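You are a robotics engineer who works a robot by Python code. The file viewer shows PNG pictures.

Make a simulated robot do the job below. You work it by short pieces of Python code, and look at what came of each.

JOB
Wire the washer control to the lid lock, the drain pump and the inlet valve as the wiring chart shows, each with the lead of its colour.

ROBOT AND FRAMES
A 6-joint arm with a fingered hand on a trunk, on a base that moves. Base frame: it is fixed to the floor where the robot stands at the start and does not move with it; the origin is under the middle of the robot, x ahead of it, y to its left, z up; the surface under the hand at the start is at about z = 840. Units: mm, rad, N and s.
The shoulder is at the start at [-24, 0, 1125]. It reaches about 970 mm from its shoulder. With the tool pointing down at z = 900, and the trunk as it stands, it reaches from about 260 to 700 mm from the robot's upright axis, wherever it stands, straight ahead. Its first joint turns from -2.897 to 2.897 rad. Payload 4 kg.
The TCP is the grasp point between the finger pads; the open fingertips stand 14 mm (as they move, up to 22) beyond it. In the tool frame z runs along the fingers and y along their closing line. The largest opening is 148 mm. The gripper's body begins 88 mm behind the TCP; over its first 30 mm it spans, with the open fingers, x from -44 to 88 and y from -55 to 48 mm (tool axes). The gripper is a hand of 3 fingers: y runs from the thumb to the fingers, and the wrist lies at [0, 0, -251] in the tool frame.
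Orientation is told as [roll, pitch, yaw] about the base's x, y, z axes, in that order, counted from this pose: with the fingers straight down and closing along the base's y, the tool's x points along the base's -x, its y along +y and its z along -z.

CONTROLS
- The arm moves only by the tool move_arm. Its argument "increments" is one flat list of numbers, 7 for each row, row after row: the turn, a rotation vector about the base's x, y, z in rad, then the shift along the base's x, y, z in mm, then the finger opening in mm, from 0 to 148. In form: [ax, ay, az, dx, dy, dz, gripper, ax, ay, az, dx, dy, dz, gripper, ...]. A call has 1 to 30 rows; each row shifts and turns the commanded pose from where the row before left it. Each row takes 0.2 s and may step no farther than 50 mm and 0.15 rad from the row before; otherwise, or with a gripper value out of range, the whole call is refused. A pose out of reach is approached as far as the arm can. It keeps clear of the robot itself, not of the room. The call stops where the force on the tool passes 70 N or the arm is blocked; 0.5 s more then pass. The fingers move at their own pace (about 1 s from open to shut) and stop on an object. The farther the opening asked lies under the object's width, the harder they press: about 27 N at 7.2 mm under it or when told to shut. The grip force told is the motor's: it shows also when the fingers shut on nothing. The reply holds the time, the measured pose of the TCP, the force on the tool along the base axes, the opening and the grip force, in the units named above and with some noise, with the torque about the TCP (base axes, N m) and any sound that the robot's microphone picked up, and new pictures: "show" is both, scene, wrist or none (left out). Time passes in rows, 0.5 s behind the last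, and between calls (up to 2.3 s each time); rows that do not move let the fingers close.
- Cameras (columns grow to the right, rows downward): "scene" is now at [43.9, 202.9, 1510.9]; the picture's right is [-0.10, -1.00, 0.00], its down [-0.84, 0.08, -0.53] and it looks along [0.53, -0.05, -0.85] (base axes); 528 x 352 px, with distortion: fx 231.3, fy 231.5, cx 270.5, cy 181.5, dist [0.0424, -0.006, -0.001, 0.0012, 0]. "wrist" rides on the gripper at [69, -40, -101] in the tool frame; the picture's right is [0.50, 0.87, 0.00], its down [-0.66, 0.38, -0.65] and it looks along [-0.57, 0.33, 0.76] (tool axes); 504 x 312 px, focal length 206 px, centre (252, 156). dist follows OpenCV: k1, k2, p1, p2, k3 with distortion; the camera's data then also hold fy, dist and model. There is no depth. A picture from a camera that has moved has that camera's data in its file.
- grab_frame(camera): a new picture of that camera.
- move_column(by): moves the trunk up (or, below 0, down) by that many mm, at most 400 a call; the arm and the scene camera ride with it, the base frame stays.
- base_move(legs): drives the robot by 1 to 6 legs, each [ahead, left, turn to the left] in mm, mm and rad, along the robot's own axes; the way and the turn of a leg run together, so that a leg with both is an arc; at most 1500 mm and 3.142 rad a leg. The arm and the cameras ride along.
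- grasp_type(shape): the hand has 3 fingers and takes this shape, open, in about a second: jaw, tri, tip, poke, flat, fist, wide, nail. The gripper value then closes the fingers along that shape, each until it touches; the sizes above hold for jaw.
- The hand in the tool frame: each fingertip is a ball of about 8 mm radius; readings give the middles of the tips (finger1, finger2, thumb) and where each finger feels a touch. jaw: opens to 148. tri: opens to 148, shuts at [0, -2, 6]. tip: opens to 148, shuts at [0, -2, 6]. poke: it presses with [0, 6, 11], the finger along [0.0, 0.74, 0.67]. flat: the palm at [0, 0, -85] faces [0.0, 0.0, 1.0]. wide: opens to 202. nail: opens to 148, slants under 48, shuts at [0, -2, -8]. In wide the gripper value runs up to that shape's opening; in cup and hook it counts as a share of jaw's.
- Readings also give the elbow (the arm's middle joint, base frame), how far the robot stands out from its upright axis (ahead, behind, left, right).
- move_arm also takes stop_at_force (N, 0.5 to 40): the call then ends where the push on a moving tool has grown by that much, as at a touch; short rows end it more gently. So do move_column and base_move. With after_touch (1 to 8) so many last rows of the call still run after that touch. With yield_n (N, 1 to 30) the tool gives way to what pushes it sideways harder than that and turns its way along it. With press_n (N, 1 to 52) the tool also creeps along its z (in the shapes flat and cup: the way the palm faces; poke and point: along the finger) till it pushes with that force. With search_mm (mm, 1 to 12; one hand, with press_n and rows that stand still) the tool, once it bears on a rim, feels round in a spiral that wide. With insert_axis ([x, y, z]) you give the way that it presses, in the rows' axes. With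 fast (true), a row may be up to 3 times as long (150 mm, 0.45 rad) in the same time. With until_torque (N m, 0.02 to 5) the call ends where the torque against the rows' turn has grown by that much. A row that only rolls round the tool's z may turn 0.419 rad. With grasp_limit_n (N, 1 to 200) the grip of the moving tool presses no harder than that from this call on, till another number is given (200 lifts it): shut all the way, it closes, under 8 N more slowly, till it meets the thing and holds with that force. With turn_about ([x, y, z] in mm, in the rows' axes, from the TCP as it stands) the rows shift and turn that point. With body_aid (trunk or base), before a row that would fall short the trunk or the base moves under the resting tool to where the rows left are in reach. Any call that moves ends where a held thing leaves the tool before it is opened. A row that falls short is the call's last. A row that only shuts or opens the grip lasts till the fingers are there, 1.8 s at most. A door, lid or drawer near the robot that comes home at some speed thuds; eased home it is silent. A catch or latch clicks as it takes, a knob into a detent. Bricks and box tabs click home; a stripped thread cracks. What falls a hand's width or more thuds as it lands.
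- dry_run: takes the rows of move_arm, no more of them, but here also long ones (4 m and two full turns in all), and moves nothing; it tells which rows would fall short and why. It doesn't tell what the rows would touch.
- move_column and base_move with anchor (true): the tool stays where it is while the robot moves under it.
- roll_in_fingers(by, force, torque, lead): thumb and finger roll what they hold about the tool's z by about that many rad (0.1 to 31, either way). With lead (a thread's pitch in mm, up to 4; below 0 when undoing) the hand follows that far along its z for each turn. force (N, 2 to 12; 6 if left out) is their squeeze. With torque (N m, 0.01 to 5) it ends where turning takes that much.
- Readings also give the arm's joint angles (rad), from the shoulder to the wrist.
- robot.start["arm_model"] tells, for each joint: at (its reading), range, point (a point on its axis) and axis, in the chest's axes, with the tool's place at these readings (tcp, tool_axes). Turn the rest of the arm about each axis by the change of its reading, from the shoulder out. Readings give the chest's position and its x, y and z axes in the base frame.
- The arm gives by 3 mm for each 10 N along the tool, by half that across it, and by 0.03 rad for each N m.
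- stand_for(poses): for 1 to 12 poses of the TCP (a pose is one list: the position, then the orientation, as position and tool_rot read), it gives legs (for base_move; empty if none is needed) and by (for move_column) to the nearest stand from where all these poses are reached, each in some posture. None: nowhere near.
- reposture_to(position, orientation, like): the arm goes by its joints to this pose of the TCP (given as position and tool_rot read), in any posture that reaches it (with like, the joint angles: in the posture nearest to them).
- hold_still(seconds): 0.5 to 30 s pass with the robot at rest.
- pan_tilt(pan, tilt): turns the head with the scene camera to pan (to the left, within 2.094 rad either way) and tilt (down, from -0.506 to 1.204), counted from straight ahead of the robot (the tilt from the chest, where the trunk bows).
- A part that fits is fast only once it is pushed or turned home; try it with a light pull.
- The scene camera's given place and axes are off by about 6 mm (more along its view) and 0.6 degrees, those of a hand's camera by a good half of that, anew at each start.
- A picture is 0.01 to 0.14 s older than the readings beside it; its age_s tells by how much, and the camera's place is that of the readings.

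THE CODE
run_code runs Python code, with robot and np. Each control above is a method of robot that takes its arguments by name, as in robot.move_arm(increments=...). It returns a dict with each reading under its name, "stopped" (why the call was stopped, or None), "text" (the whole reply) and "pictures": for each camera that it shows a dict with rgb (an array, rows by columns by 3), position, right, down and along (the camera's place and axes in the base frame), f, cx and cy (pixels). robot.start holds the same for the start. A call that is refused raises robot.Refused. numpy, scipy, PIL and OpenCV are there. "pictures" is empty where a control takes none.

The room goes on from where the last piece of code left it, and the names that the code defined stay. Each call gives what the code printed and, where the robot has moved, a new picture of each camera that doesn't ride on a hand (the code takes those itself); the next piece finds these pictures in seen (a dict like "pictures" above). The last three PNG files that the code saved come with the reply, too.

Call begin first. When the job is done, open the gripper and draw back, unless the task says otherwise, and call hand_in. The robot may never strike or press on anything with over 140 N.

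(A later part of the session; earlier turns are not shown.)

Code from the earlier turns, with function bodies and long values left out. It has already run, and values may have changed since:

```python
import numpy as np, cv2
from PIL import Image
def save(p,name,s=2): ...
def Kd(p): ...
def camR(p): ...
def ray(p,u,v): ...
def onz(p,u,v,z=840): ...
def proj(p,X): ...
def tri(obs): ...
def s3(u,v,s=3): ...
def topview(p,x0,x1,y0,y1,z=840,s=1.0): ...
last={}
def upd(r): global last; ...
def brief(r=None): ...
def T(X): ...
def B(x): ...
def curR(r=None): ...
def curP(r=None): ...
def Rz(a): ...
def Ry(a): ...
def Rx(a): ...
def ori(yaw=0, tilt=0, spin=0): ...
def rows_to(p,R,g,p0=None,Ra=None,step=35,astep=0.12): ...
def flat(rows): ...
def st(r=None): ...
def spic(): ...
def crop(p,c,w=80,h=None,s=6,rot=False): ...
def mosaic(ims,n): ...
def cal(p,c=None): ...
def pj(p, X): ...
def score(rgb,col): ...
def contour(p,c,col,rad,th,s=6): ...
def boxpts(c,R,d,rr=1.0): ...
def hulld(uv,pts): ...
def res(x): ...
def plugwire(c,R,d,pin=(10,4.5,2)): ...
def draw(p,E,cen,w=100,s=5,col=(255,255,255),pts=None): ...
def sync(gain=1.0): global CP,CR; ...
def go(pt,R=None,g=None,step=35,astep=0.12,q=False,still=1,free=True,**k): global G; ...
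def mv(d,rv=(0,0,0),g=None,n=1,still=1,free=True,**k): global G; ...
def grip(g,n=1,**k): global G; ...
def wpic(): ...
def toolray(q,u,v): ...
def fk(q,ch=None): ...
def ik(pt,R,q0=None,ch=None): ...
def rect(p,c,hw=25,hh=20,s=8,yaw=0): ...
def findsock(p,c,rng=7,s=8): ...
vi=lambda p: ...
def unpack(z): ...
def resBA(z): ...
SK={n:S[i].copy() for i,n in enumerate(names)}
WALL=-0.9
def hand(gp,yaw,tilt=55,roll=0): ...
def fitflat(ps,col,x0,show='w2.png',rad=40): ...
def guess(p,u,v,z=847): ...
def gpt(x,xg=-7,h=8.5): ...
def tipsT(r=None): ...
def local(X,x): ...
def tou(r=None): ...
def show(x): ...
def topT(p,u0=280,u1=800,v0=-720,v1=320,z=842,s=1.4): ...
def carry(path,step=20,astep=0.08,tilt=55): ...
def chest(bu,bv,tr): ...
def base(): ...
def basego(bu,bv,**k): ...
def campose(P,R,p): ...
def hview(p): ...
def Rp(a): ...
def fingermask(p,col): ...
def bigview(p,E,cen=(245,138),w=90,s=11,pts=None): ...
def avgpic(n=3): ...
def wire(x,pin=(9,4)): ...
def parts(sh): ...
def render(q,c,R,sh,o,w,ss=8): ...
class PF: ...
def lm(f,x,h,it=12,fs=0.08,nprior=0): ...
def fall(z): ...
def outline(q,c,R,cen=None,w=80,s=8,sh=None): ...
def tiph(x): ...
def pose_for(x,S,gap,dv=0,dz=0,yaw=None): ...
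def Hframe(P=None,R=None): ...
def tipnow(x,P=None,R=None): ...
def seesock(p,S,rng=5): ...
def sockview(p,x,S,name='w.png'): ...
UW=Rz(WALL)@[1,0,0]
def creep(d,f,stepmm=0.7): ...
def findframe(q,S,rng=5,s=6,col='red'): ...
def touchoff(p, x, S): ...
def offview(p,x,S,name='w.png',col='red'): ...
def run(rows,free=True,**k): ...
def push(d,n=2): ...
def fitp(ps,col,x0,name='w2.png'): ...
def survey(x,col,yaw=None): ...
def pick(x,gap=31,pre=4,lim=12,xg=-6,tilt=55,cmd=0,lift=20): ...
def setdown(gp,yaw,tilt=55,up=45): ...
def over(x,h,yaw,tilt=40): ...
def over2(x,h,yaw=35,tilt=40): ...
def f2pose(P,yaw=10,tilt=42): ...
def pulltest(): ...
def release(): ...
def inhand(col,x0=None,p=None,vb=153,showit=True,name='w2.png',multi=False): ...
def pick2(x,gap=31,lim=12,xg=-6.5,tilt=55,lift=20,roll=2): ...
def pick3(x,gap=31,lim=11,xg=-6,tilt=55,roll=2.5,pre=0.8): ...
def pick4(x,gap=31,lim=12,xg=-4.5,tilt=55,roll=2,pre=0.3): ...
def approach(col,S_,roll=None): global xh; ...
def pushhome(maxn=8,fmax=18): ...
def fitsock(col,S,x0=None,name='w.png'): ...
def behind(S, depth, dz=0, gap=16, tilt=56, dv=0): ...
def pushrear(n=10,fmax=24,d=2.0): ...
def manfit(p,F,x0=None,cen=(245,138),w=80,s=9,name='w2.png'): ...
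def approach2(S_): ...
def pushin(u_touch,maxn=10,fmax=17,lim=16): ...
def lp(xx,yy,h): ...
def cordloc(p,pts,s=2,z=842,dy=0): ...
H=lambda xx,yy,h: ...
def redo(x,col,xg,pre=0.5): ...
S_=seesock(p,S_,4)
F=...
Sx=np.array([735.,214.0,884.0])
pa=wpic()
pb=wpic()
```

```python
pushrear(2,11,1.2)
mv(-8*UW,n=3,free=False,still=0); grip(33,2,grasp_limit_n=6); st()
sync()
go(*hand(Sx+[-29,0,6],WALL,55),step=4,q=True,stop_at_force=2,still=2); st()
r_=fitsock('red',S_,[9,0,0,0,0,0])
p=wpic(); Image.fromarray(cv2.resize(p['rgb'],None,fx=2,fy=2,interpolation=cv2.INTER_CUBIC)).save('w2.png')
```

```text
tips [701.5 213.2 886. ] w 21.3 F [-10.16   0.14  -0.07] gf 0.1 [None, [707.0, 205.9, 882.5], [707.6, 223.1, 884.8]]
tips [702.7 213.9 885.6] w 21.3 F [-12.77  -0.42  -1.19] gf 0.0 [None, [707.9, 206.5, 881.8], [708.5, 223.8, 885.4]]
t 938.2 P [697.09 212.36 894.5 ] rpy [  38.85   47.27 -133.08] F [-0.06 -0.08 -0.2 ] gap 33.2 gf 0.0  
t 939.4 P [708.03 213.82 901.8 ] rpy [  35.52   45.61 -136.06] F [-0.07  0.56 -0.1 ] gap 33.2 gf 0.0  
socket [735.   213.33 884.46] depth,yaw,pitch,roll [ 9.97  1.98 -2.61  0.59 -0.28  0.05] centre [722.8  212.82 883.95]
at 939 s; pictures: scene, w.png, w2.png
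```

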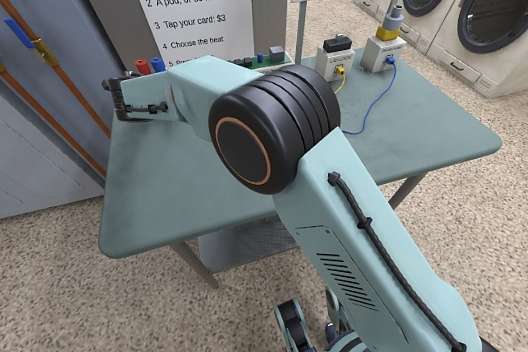

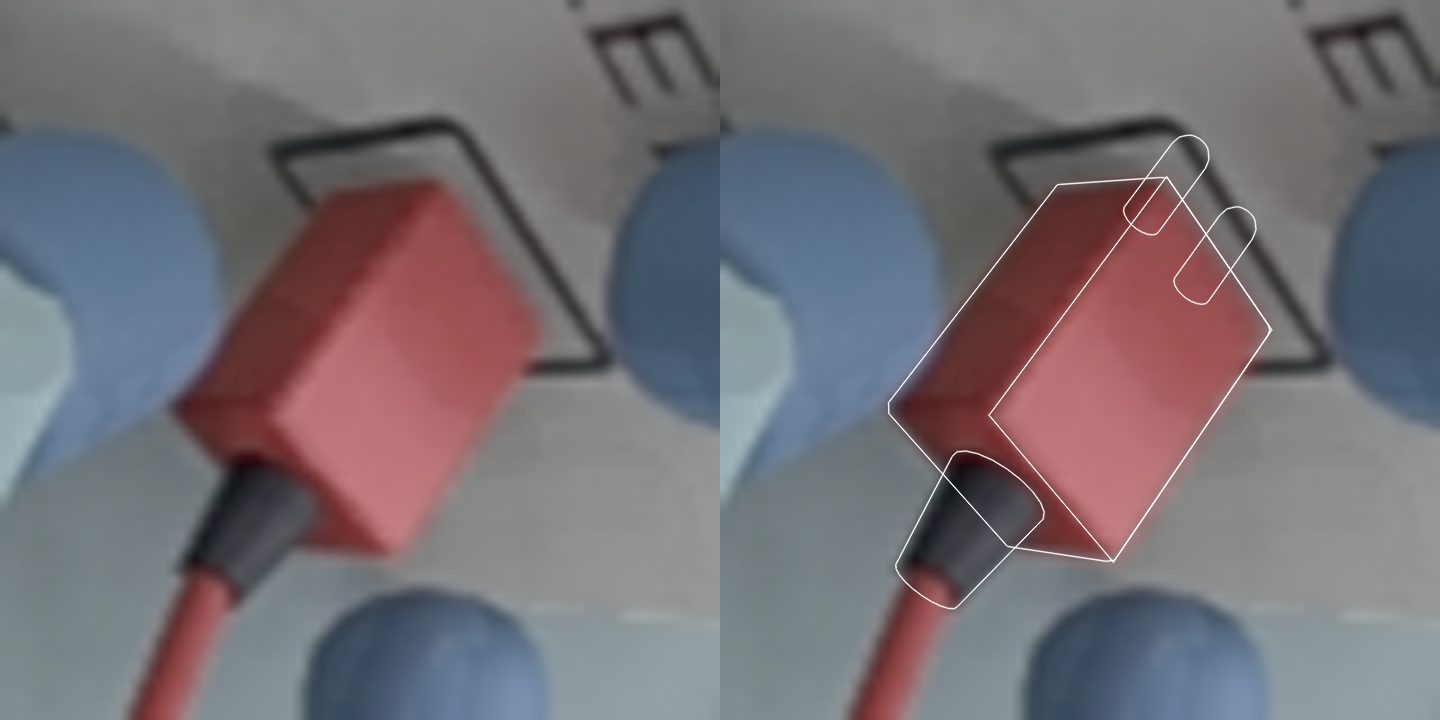

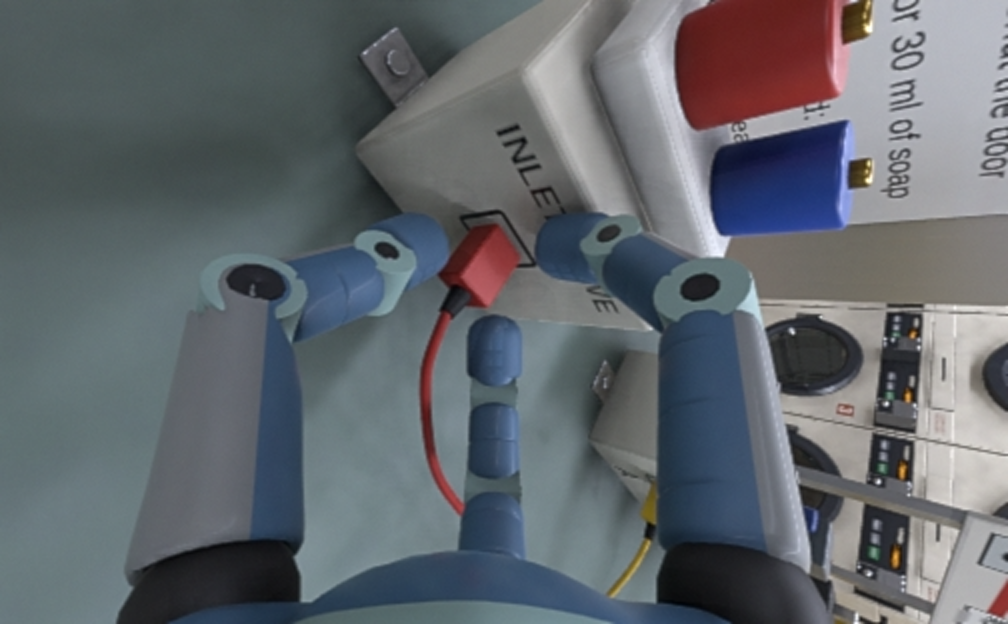

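```python
mv(-14*UW+[0,0,26],n=4,free=False); sync(); pa=wpic()
carry([([660,213,960],0,42),([600,150,1000],0,25),([520,-150,1020],0,20),([480,-480,1030],0,20)],step=30,astep=.08)
ps_=spic(); Image.fromarray(topT(ps_)).save('top.png')
Image.fromarray(cv2.resize(ps_['rgb'],None,fx=2.6,fy=2.6,interpolation=cv2.INTER_CUBIC)).save('s.png')
```

```text
t 947.6 P [ 487.06 -480.39 1038.4 ] rpy [  10.14   16.96 -148.21] F [ 0.21 -1.04  0.2 ] gap 33.4 gf 0.1
at 948 s; pictures: scene, top.png, s.png
```

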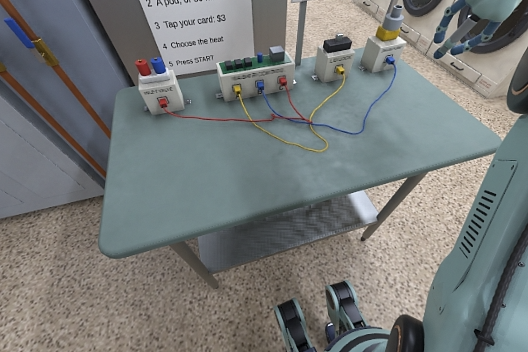

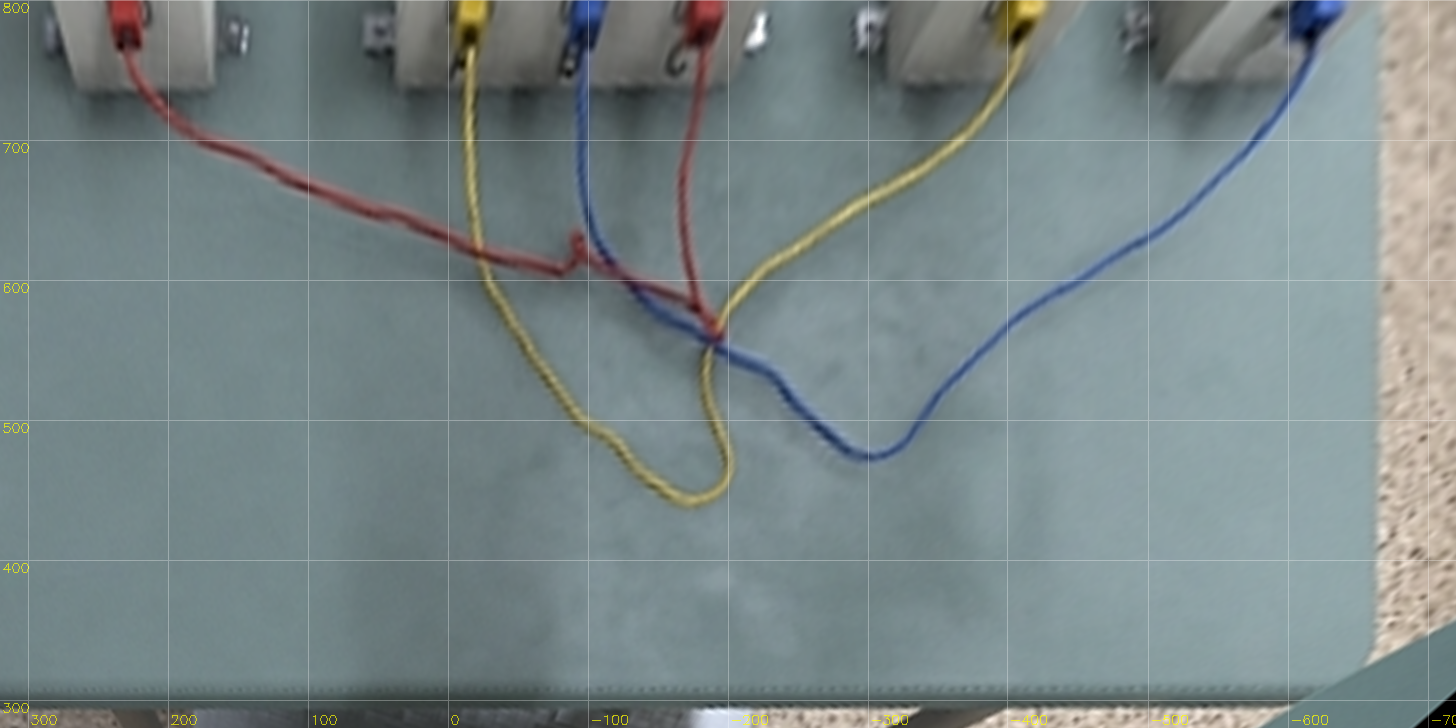

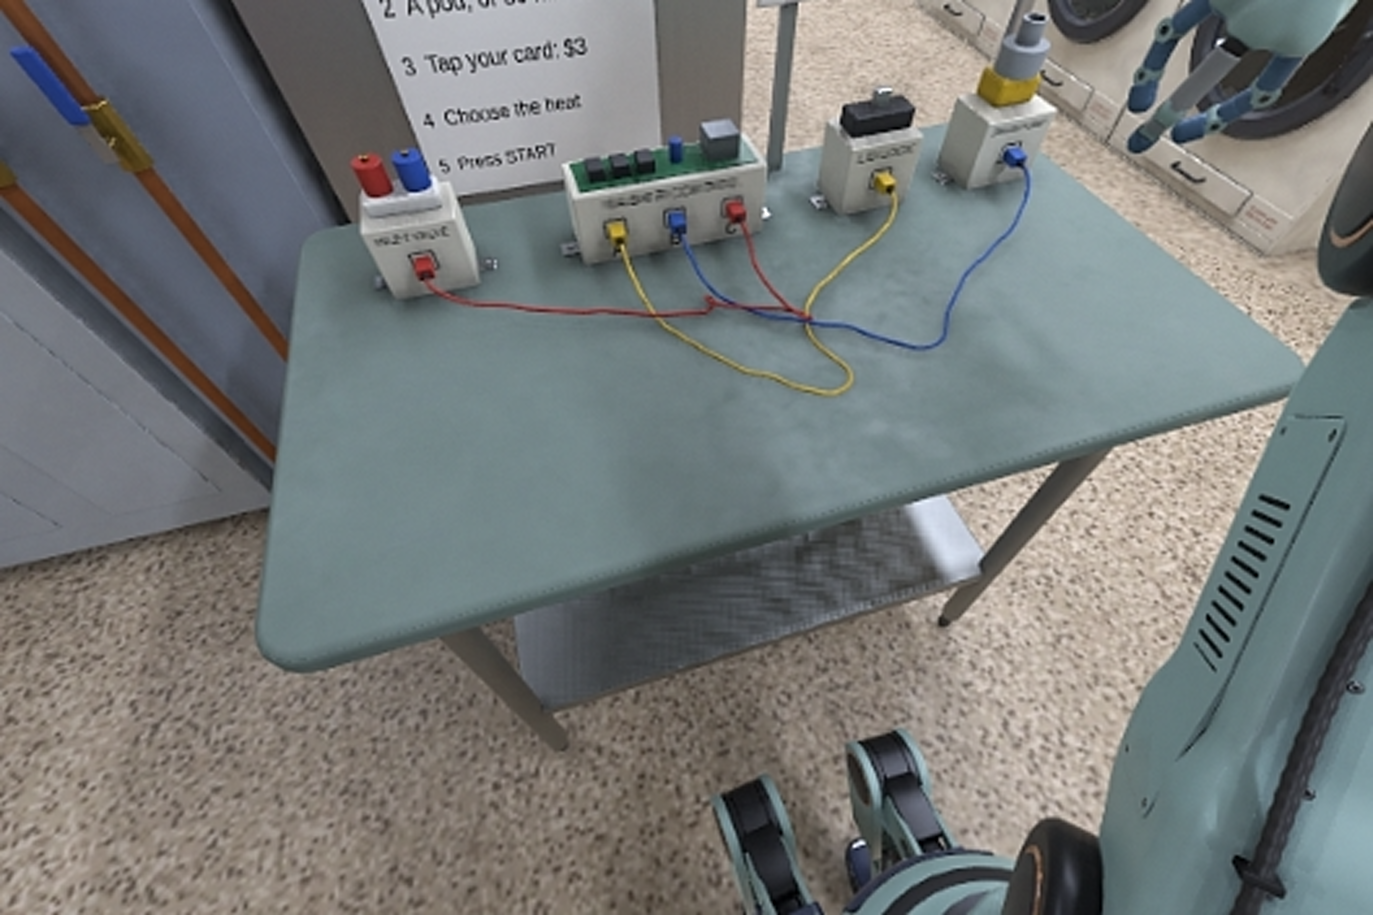

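```python
def inspect_(S,col,name='w.png'):
    go(*hand(S+[-55,0,36],WALL,55),step=15,q=True,g=33)
    go(*hand(S+[-40,0,16],WALL,55),step=6,q=True,stop_at_force=2)
    go(*hand(S+[-30,0,7],WALL,55),step=4,q=True,stop_at_force=2,still=2); st(); print(last['joint angles'])
    return fitsock(col,S,[9,0,0,0,0,0],name=name)
def leave(): mv(-16*UW+[0,0,28],n=4,free=False); sync()
SL=SK['lock']+[2,0,0.5]
q=np.array(last['joint angles'])
for gp,yaw,tl in [([600,-380,980],0,40),(SL+[-55,0,36],WALL,55),(SL+[-30,0,7],WALL,58)]:
    q,e,m=ik(*hand(gp,yaw,tl),q); print(q.round(2),e,m)
carry([([600,-380,980],0,40)],step=30,astep=.1)
r_=inspect_(SL,'yellow')
```

```text
[0.6  0.32 0.   1.32 0.68 0.8  0.14] 0.0 0.8
[ 0.52  0.42  0.    1.44  1.31  0.49 -0.43] 0.0 0.49
[ 0.5   0.51  0.    1.41  1.53  0.46 -0.64] 0.0 0.46
t 949.4 P [ 605.39 -377.64  991.4 ] rpy [  22.92   33.63 -142.82] F [ 0.1 -0.2 -0.2] gap 33.4 gf 0.1  
t 954.1 P [ 695.61 -365.17  901.5 ] rpy [  35.81   44.98 -135.38] F [0.27 1.18 0.  ] gap 33.4 gf 0.1  
[0.496, 0.511, 0.0, 1.37, 1.33, 0.459, -0.452]
socket [ 725.38 -365.64  884.36] depth,yaw,pitch,roll [ 9.36  0.08 -2.71  1.21 -0.26 -0.13] centre [ 712.56 -365.72  883.63]
at 954 s; pictures: scene, w.png
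```

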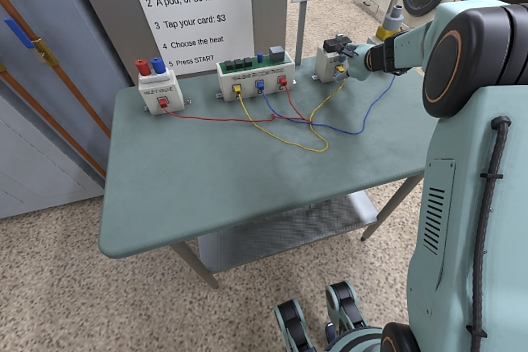

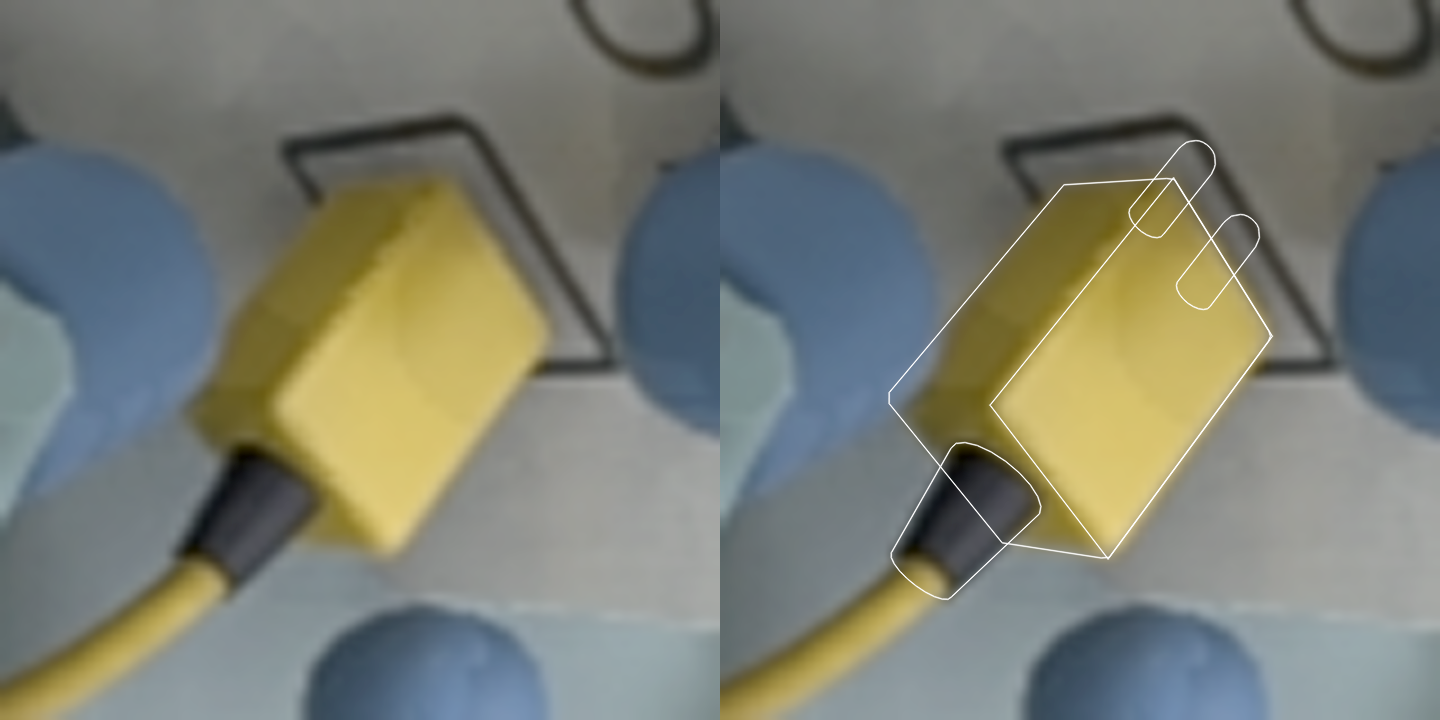

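```python
leave()
SP=np.array([721.5,-555.5,885])
q=np.array(last['joint angles'])
for gp,yaw,tl in [([640,-450,960],0,50),(SP+[-55,0,36],WALL,55),(SP+[-30,0,7],WALL,55)]:
    q,e,m=ik(*hand(gp,yaw,tl),q); print(q.round(2),e,m)
carry([([650,-380,950],0,52),([640,-540,955],0,52)],step=25,astep=.1)
r_=inspect_(SP,'blue'); leave()
```

```text
[ 0.68  0.49  0.    1.19  0.98  0.75 -0.14] 0.0 0.5
[ 0.78  0.81  0.    0.78  1.06  0.83 -0.18] 0.0 0.75
[ 0.75  0.92  0.    0.64  1.02  0.82 -0.12] 0.0 0.82
t 957.9 P [ 640.64 -538.65  967.9 ] rpy [  32.2    42.97 -136.98] F [ 1.34 -0.39  0.3 ] gap 33.4 gf 0.2  
t 962.1 P [ 692.13 -555.61  904.1 ] rpy [  35.29   45.32 -135.89] F [ 0.32  0.26 -0.4 ] gap 33.4 gf 0.1  
[0.752, 0.927, 0.0, 0.623, 1.014, 0.831, -0.105]
socket [ 721.5  -556.17  885.33] depth,yaw,pitch,roll [ 9.54 -3.07 -3.4   2.26 -0.19 -0.12] centre [ 708.9  -555.48  884.46]
at 963 s; pictures: scene, w.png
```

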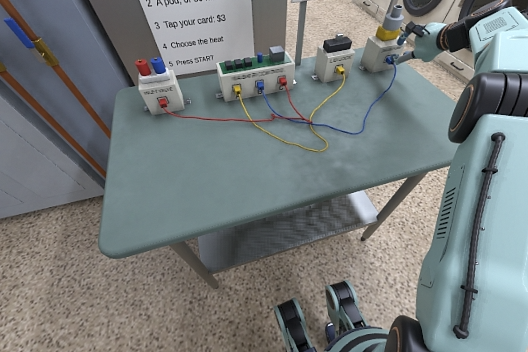

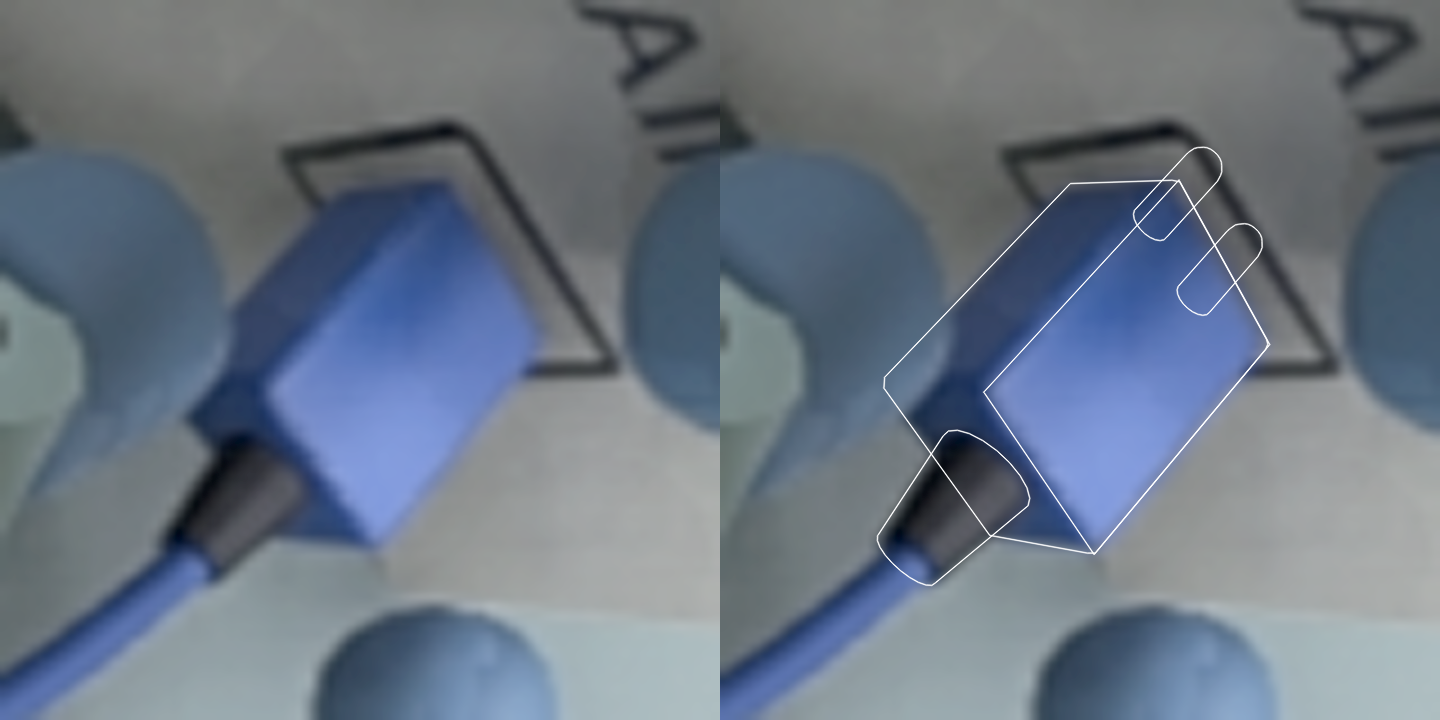

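```python
carry([([620,-540,990],0,40),([540,-200,1020],0,22)],step=30,astep=.1)
basego(-13,-400)
carry([([560,-300,1010],0,22),([620,-161,970],0,35)],step=30,astep=.1)
ims=[]
for k,col in (('C','red'),('B','blue'),('A','yellow')):
    r_=inspect_(SK[k]+[2,-1,0],col); ims.append(np.array(Image.open('w.png'))[:,:720][60:660,100:660]); leave(); mv([-15,0,12],n=2)
Image.fromarray(np.hstack(ims)).save('w.png')
```

```text
t 967.2 P [ 544.3  -201.02 1031.6 ] rpy [  11.69   18.79 -147.92] F [-0.7  -0.09  0.2 ] gap 33.4 gf 0.0  
base [  -9.59 -396.99] 0.656 None
t 973.7 P [ 621.46 -160.7   979.8 ] rpy [  19.14   29.79 -144.77] F [-0.04 -0.22  0.2 ] gap 33.4 gf 0.0  
t 978.0 P [ 698.41 -159.99  901.1 ] rpy [  35.18   45.32 -135.83] F [-1.03  0.79  0.2 ] gap 33.4 gf 0.0  
[-0.452, 0.476, 0.0, 1.426, -1.372, 0.436, 2.592]
socket [ 728.78 -161.13  883.92] depth,yaw,pitch,roll [ 9.48  2.48 -3.07  0.96 -0.2   0.11] centre [ 716.09 -161.68  883.35]
t 984.8 P [700.53 -86.08 901.5 ] rpy [  35.81   45.03 -135.6 ] F [-0.07 -0.58  0.  ] gap 33.4 gf 0.1  
[-0.569, 0.59, 0.0, 1.236, -1.257, 0.571, 2.494]
socket [729.75 -87.41 882.98] depth,yaw,pitch,roll [ 9.11 -1.47 -3.59  1.6  -0.08  0.02] centre [716.7  -86.95 882.19]
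t 991.4 P [701.1  -11.75 900.5 ] rpy [  35.41   45.21 -136.06] F [ 0.02 -0.14  0.1 ] gap 33.4 gf 0.2  
[-0.667, 0.735, 0.0, 0.981, -1.141, 0.698, 2.384]
socket [730.97 -11.01 884.09] depth,yaw,pitch,roll [ 8.75 -0.77 -2.23  0.83 -0.02 -0.03] centre [717.54 -10.64 883.54]
at 993 s; pictures: scene, w.png
```

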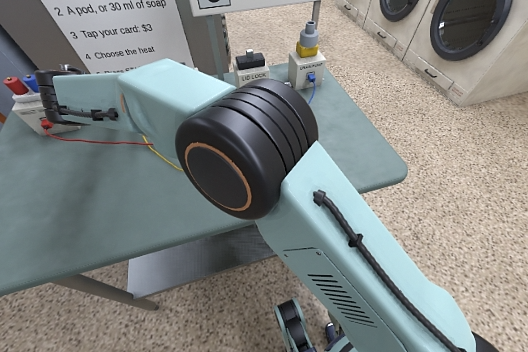

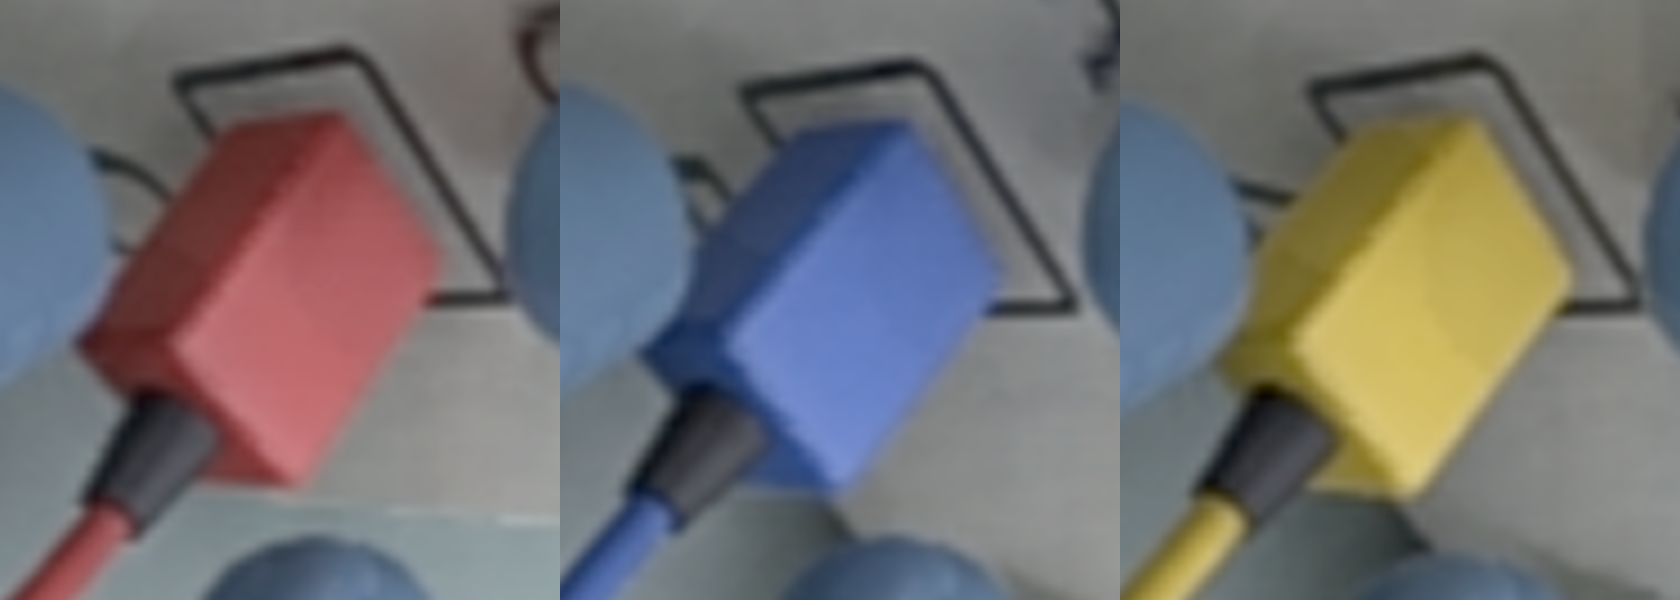

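```python
ims=[]
for S,col,dv in ((np.array([731,-11.0,884.2]),'yellow',0.4),(np.array([728.8,-161.1,884.2]),'red',-1.1)):
    go(*hand(S+[-70,0,45],WALL,56),step=20,q=True,g=30)
    go(*hand(S+[-46,0,14],WALL,57),step=6,q=True,stop_at_force=2)
    behind(S+[-1,0,0],9,dz=0,gap=12,tilt=58,dv=dv)
    grip(9.5,2,grasp_limit_n=25)
    pushrear(12,10.5,1.6)
    mv(-8*UW,n=3,free=False,still=0); grip(33,2,grasp_limit_n=6); sync()
    go(*hand(S+[-30,0,7],WALL,55),step=4,q=True,stop_at_force=2,still=2)
    fitsock(col,S,[9,0,0,0,0,0]); ims.append(np.array(Image.open('w.png'))[:,:720][60:660,100:660]); leave(); mv([-15,0,12],n=2)
Image.fromarray(np.hstack(ims)).save('w.png')
```

```text
tips [[697.06 -10.8  899.54]
 [688.49 -19.95 886.35]
 [689.62   0.02 885.14]] target [690.93  -9.99 884.2 ] None
tips [689.3 -10.7 886.8] w 17.5 F [-4.08  0.54  0.36] gf 1.0 [[699.6, -13.7, 890.6], None, None]
tips [692.1  -9.7 886.3] w 18.8 F [-5.1  0.1  0.9] gf 0.8 [[701.2, -13.4, 891.8], None, None]
tips [693.5 -11.  885.1] w 18.4 F [-5.18 -0.8   1.18] gf 0.4 [[701.8, -14.7, 891.0], None, None]
tips [695.6  -8.3 885.7] w 18.5 F [-7.78 -1.59  1.76] gf 0.8 [[703.4, -12.4, 890.9], [702.9, -17.0, 885.2], None]
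STOPPED stopped in row 5: the held thing left the tool; the commanded pose is now the measured one
tips [693.4  -9.2 885.8] w 21.7 F [-9.98 -2.06  1.51] gf 0.1 [[704.3, -4.5, 893.0], None, None]
tips [695.9  -9.4 886.3] w 23.1 F [-1.33 -0.81 -0.23] gf 0.1 [None, [703.2, -18.0, 881.5], None]
tips [697.1  -9.8 884.7] w 22.3 F [-3.61 -2.33  0.19] gf 0.3 [None, [704.2, -20.6, 879.0], None]
tips [696.5  -9.2 885.2] w 22.8 F [-9.02 -3.27 -0.08] gf 0.1 [None, [702.7, -19.4, 879.9], [702.9, -1.1, 886.7]]
tips [696.8 -10.  885.5] w 22.9 F [-11.    -3.67  -0.46] gf 0.0 [None, [703.6, -18.7, 880.3], [703.1, -0.7, 886.2]]
socket [731.   -10.83 884.53] depth,yaw,pitch,roll [ 9.27  0.12 -1.02  0.53 -0.   -0.13] centre [718.08 -10.66 884.17]
tips [[ 699.73 -161.83  900.27]
 [ 690.01 -171.5   883.52]
 [ 690.82 -149.76  883.45]] target [ 688.7  -161.59  884.2 ] None
tips [ 691.1 -160.8  885.3] w 21.4 F [0.46 0.14 0.46] gf 0.0 [None, None, None]
tips [ 693.9 -162.1  884.4] w 20.8 F [-0.61 -0.1  -0.22] gf 0.1 [None, None, [701.3, -153.0, 883.7]]
tips [ 694.9 -161.8  883.1] w 20.8 F [-2.01  0.29  0.01] gf 0.0 [None, [701.8, -170.3, 881.0], [702.0, -151.7, 882.9]]
tips [ 695.2 -161.9  884.2] w 20.8 F [-4.87 -0.44 -0.09] gf 0.0 [None, [701.3, -170.1, 883.0], [700.9, -152.7, 884.0]]
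tips [ 695.8 -161.9  884.5] w 20.8 F [-7.14  0.39 -0.39] gf 0.1 [None, [701.8, -170.0, 883.4], [701.8, -152.7, 884.5]]
tips [ 695.9 -161.6  883.6] w 20.8 F [-10.62  -0.59  -0.82] gf 0.0 [None, [701.2, -169.7, 882.1], [701.4, -152.1, 883.3]]
socket [ 728.8  -161.77  883.37] depth,yaw,pitch,roll [ 9.77  0.58 -3.09  1.38 -0.19  0.07] centre [ 716.4  -161.89  882.76]
at 1041 s; pictures: scene, w.png
```

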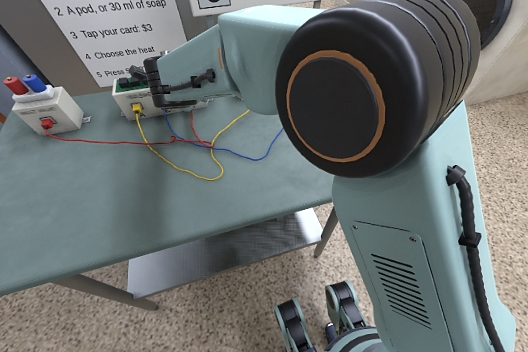

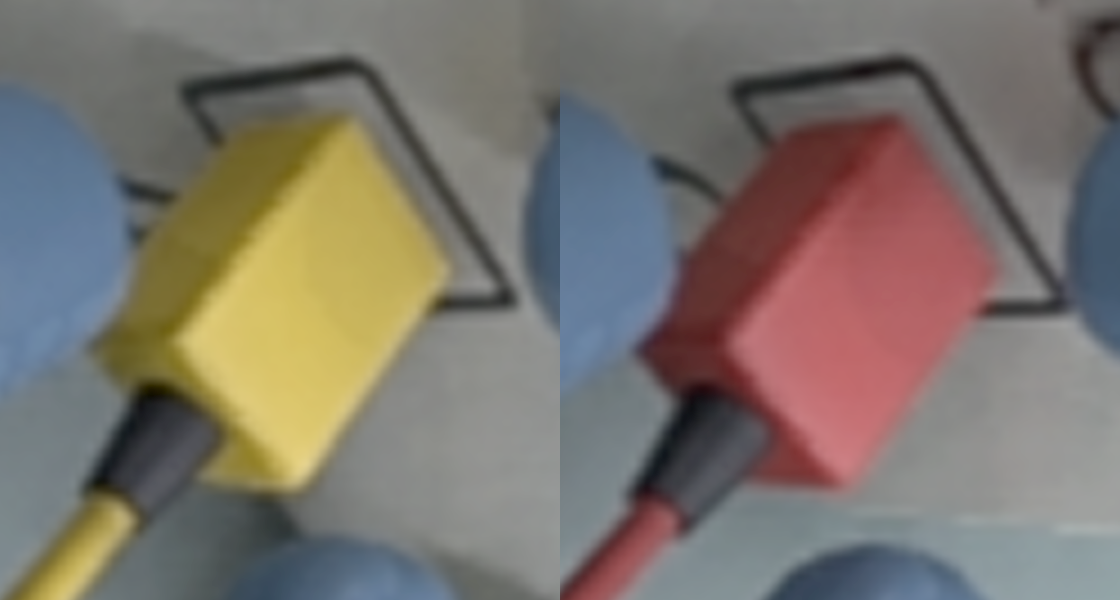

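```python
carry([([620,-165,980],0,35),([520,-400,1030],0,18),([430,-680,1060],-15,12)],step=30,astep=.1)
grip(120,2); st()
ps_=spic(); al=T(ps_['along']); print(al, np.degrees(np.arctan2(al[1],al[0])), np.degrees(np.arcsin(-al[2])))
a=cv2.resize(ps_['rgb'],None,fx=2.6,fy=2.6,interpolation=cv2.INTER_CUBIC); Image.fromarray(a).save('s.png')
r=robot.pan_tilt(pan=-0.15,tilt=0.35); upd(r); pz=spic()
Image.fromarray(cv2.resize(pz['rgb'],None,fx=2.6,fy=2.6,interpolation=cv2.INTER_CUBIC)).save('s2.png')
```

```text
t 1046.0 P [ 438.55 -681.47 1068.9 ] rpy [   6.36   10.54 -164.71] F [ 1.12 -0.35 -0.5 ] gap 32.2 gf 0.0  
t 1047.6 P [ 438.68 -681.31 1068.8 ] rpy [   6.36   10.43 -164.71] F [-0.3 -0.4 -0.5] gap 116.3 gf 0.0  
[ 0.56 -0.17 -0.81] -17.16201171462736 54.40976881281581
at 1049 s; pictures: scene, s.png, s2.png
```

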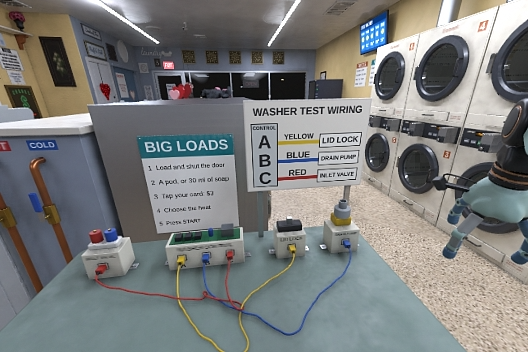

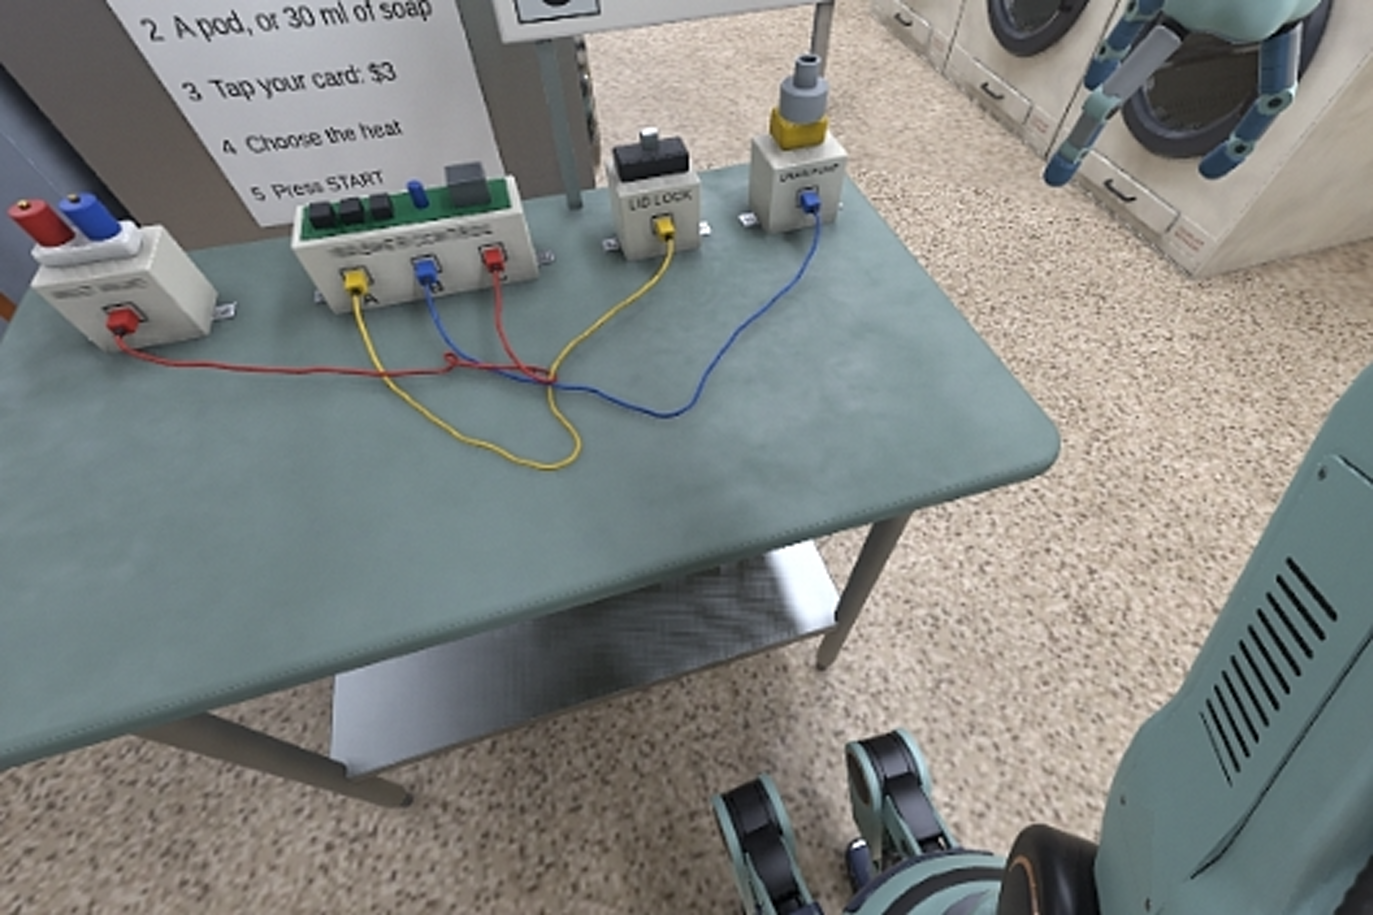

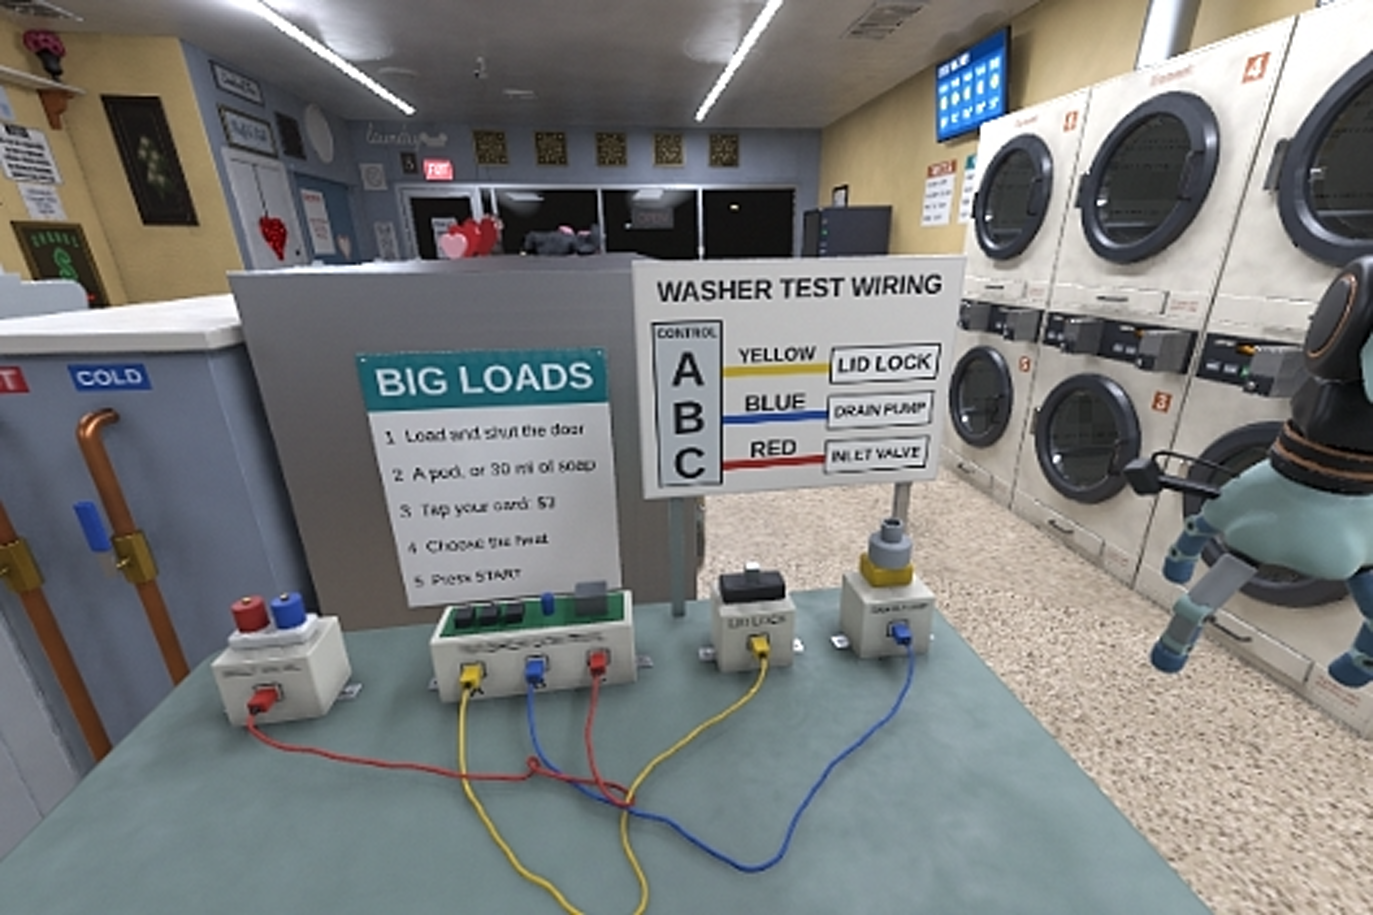

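```python
a=np.mean([spic()['rgb'] for i in range(3)],0)
r=robot.hold_still(seconds=10); upd(r); print(r.get('heard'),r['stopped'])
b=np.mean([spic()['rgb'] for i in range(3)],0)
d=cv2.GaussianBlur(np.abs(a-b).mean(2),(3,3),0)[215:352,60:400]; print(d.mean(),d.max())
Image.fromarray(np.vstack([cv2.resize(i[215:352,60:400].astype(np.uint8),None,fx=4,fy=4,interpolation=cv2.INTER_CUBIC) for i in (a,b)])).save('s.png')
```

```text
None None
0.9049888781546682 23.451388888888893
at 1059 s; pictures: scene, s.png
```

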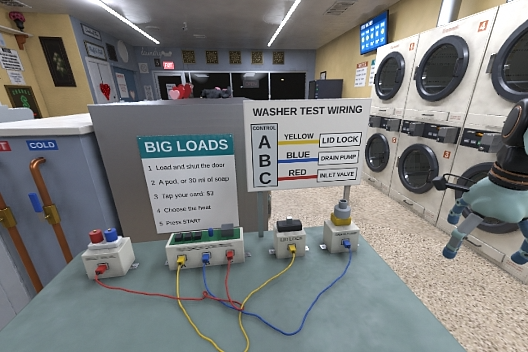

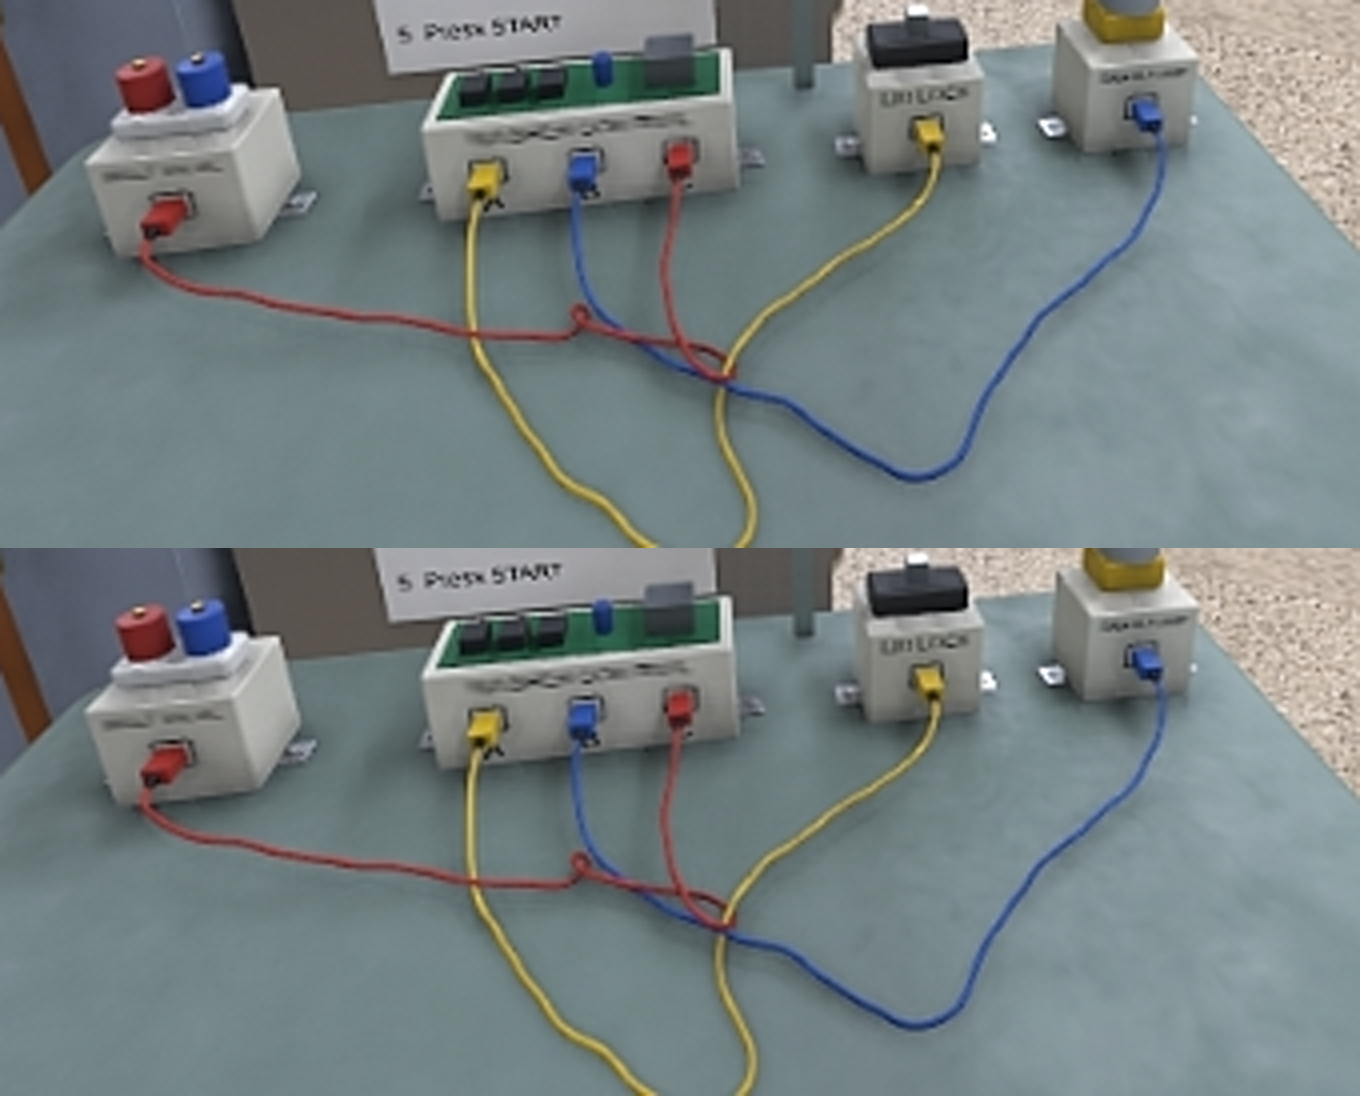

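Request:
hand_in()

```text
Handed in.
```

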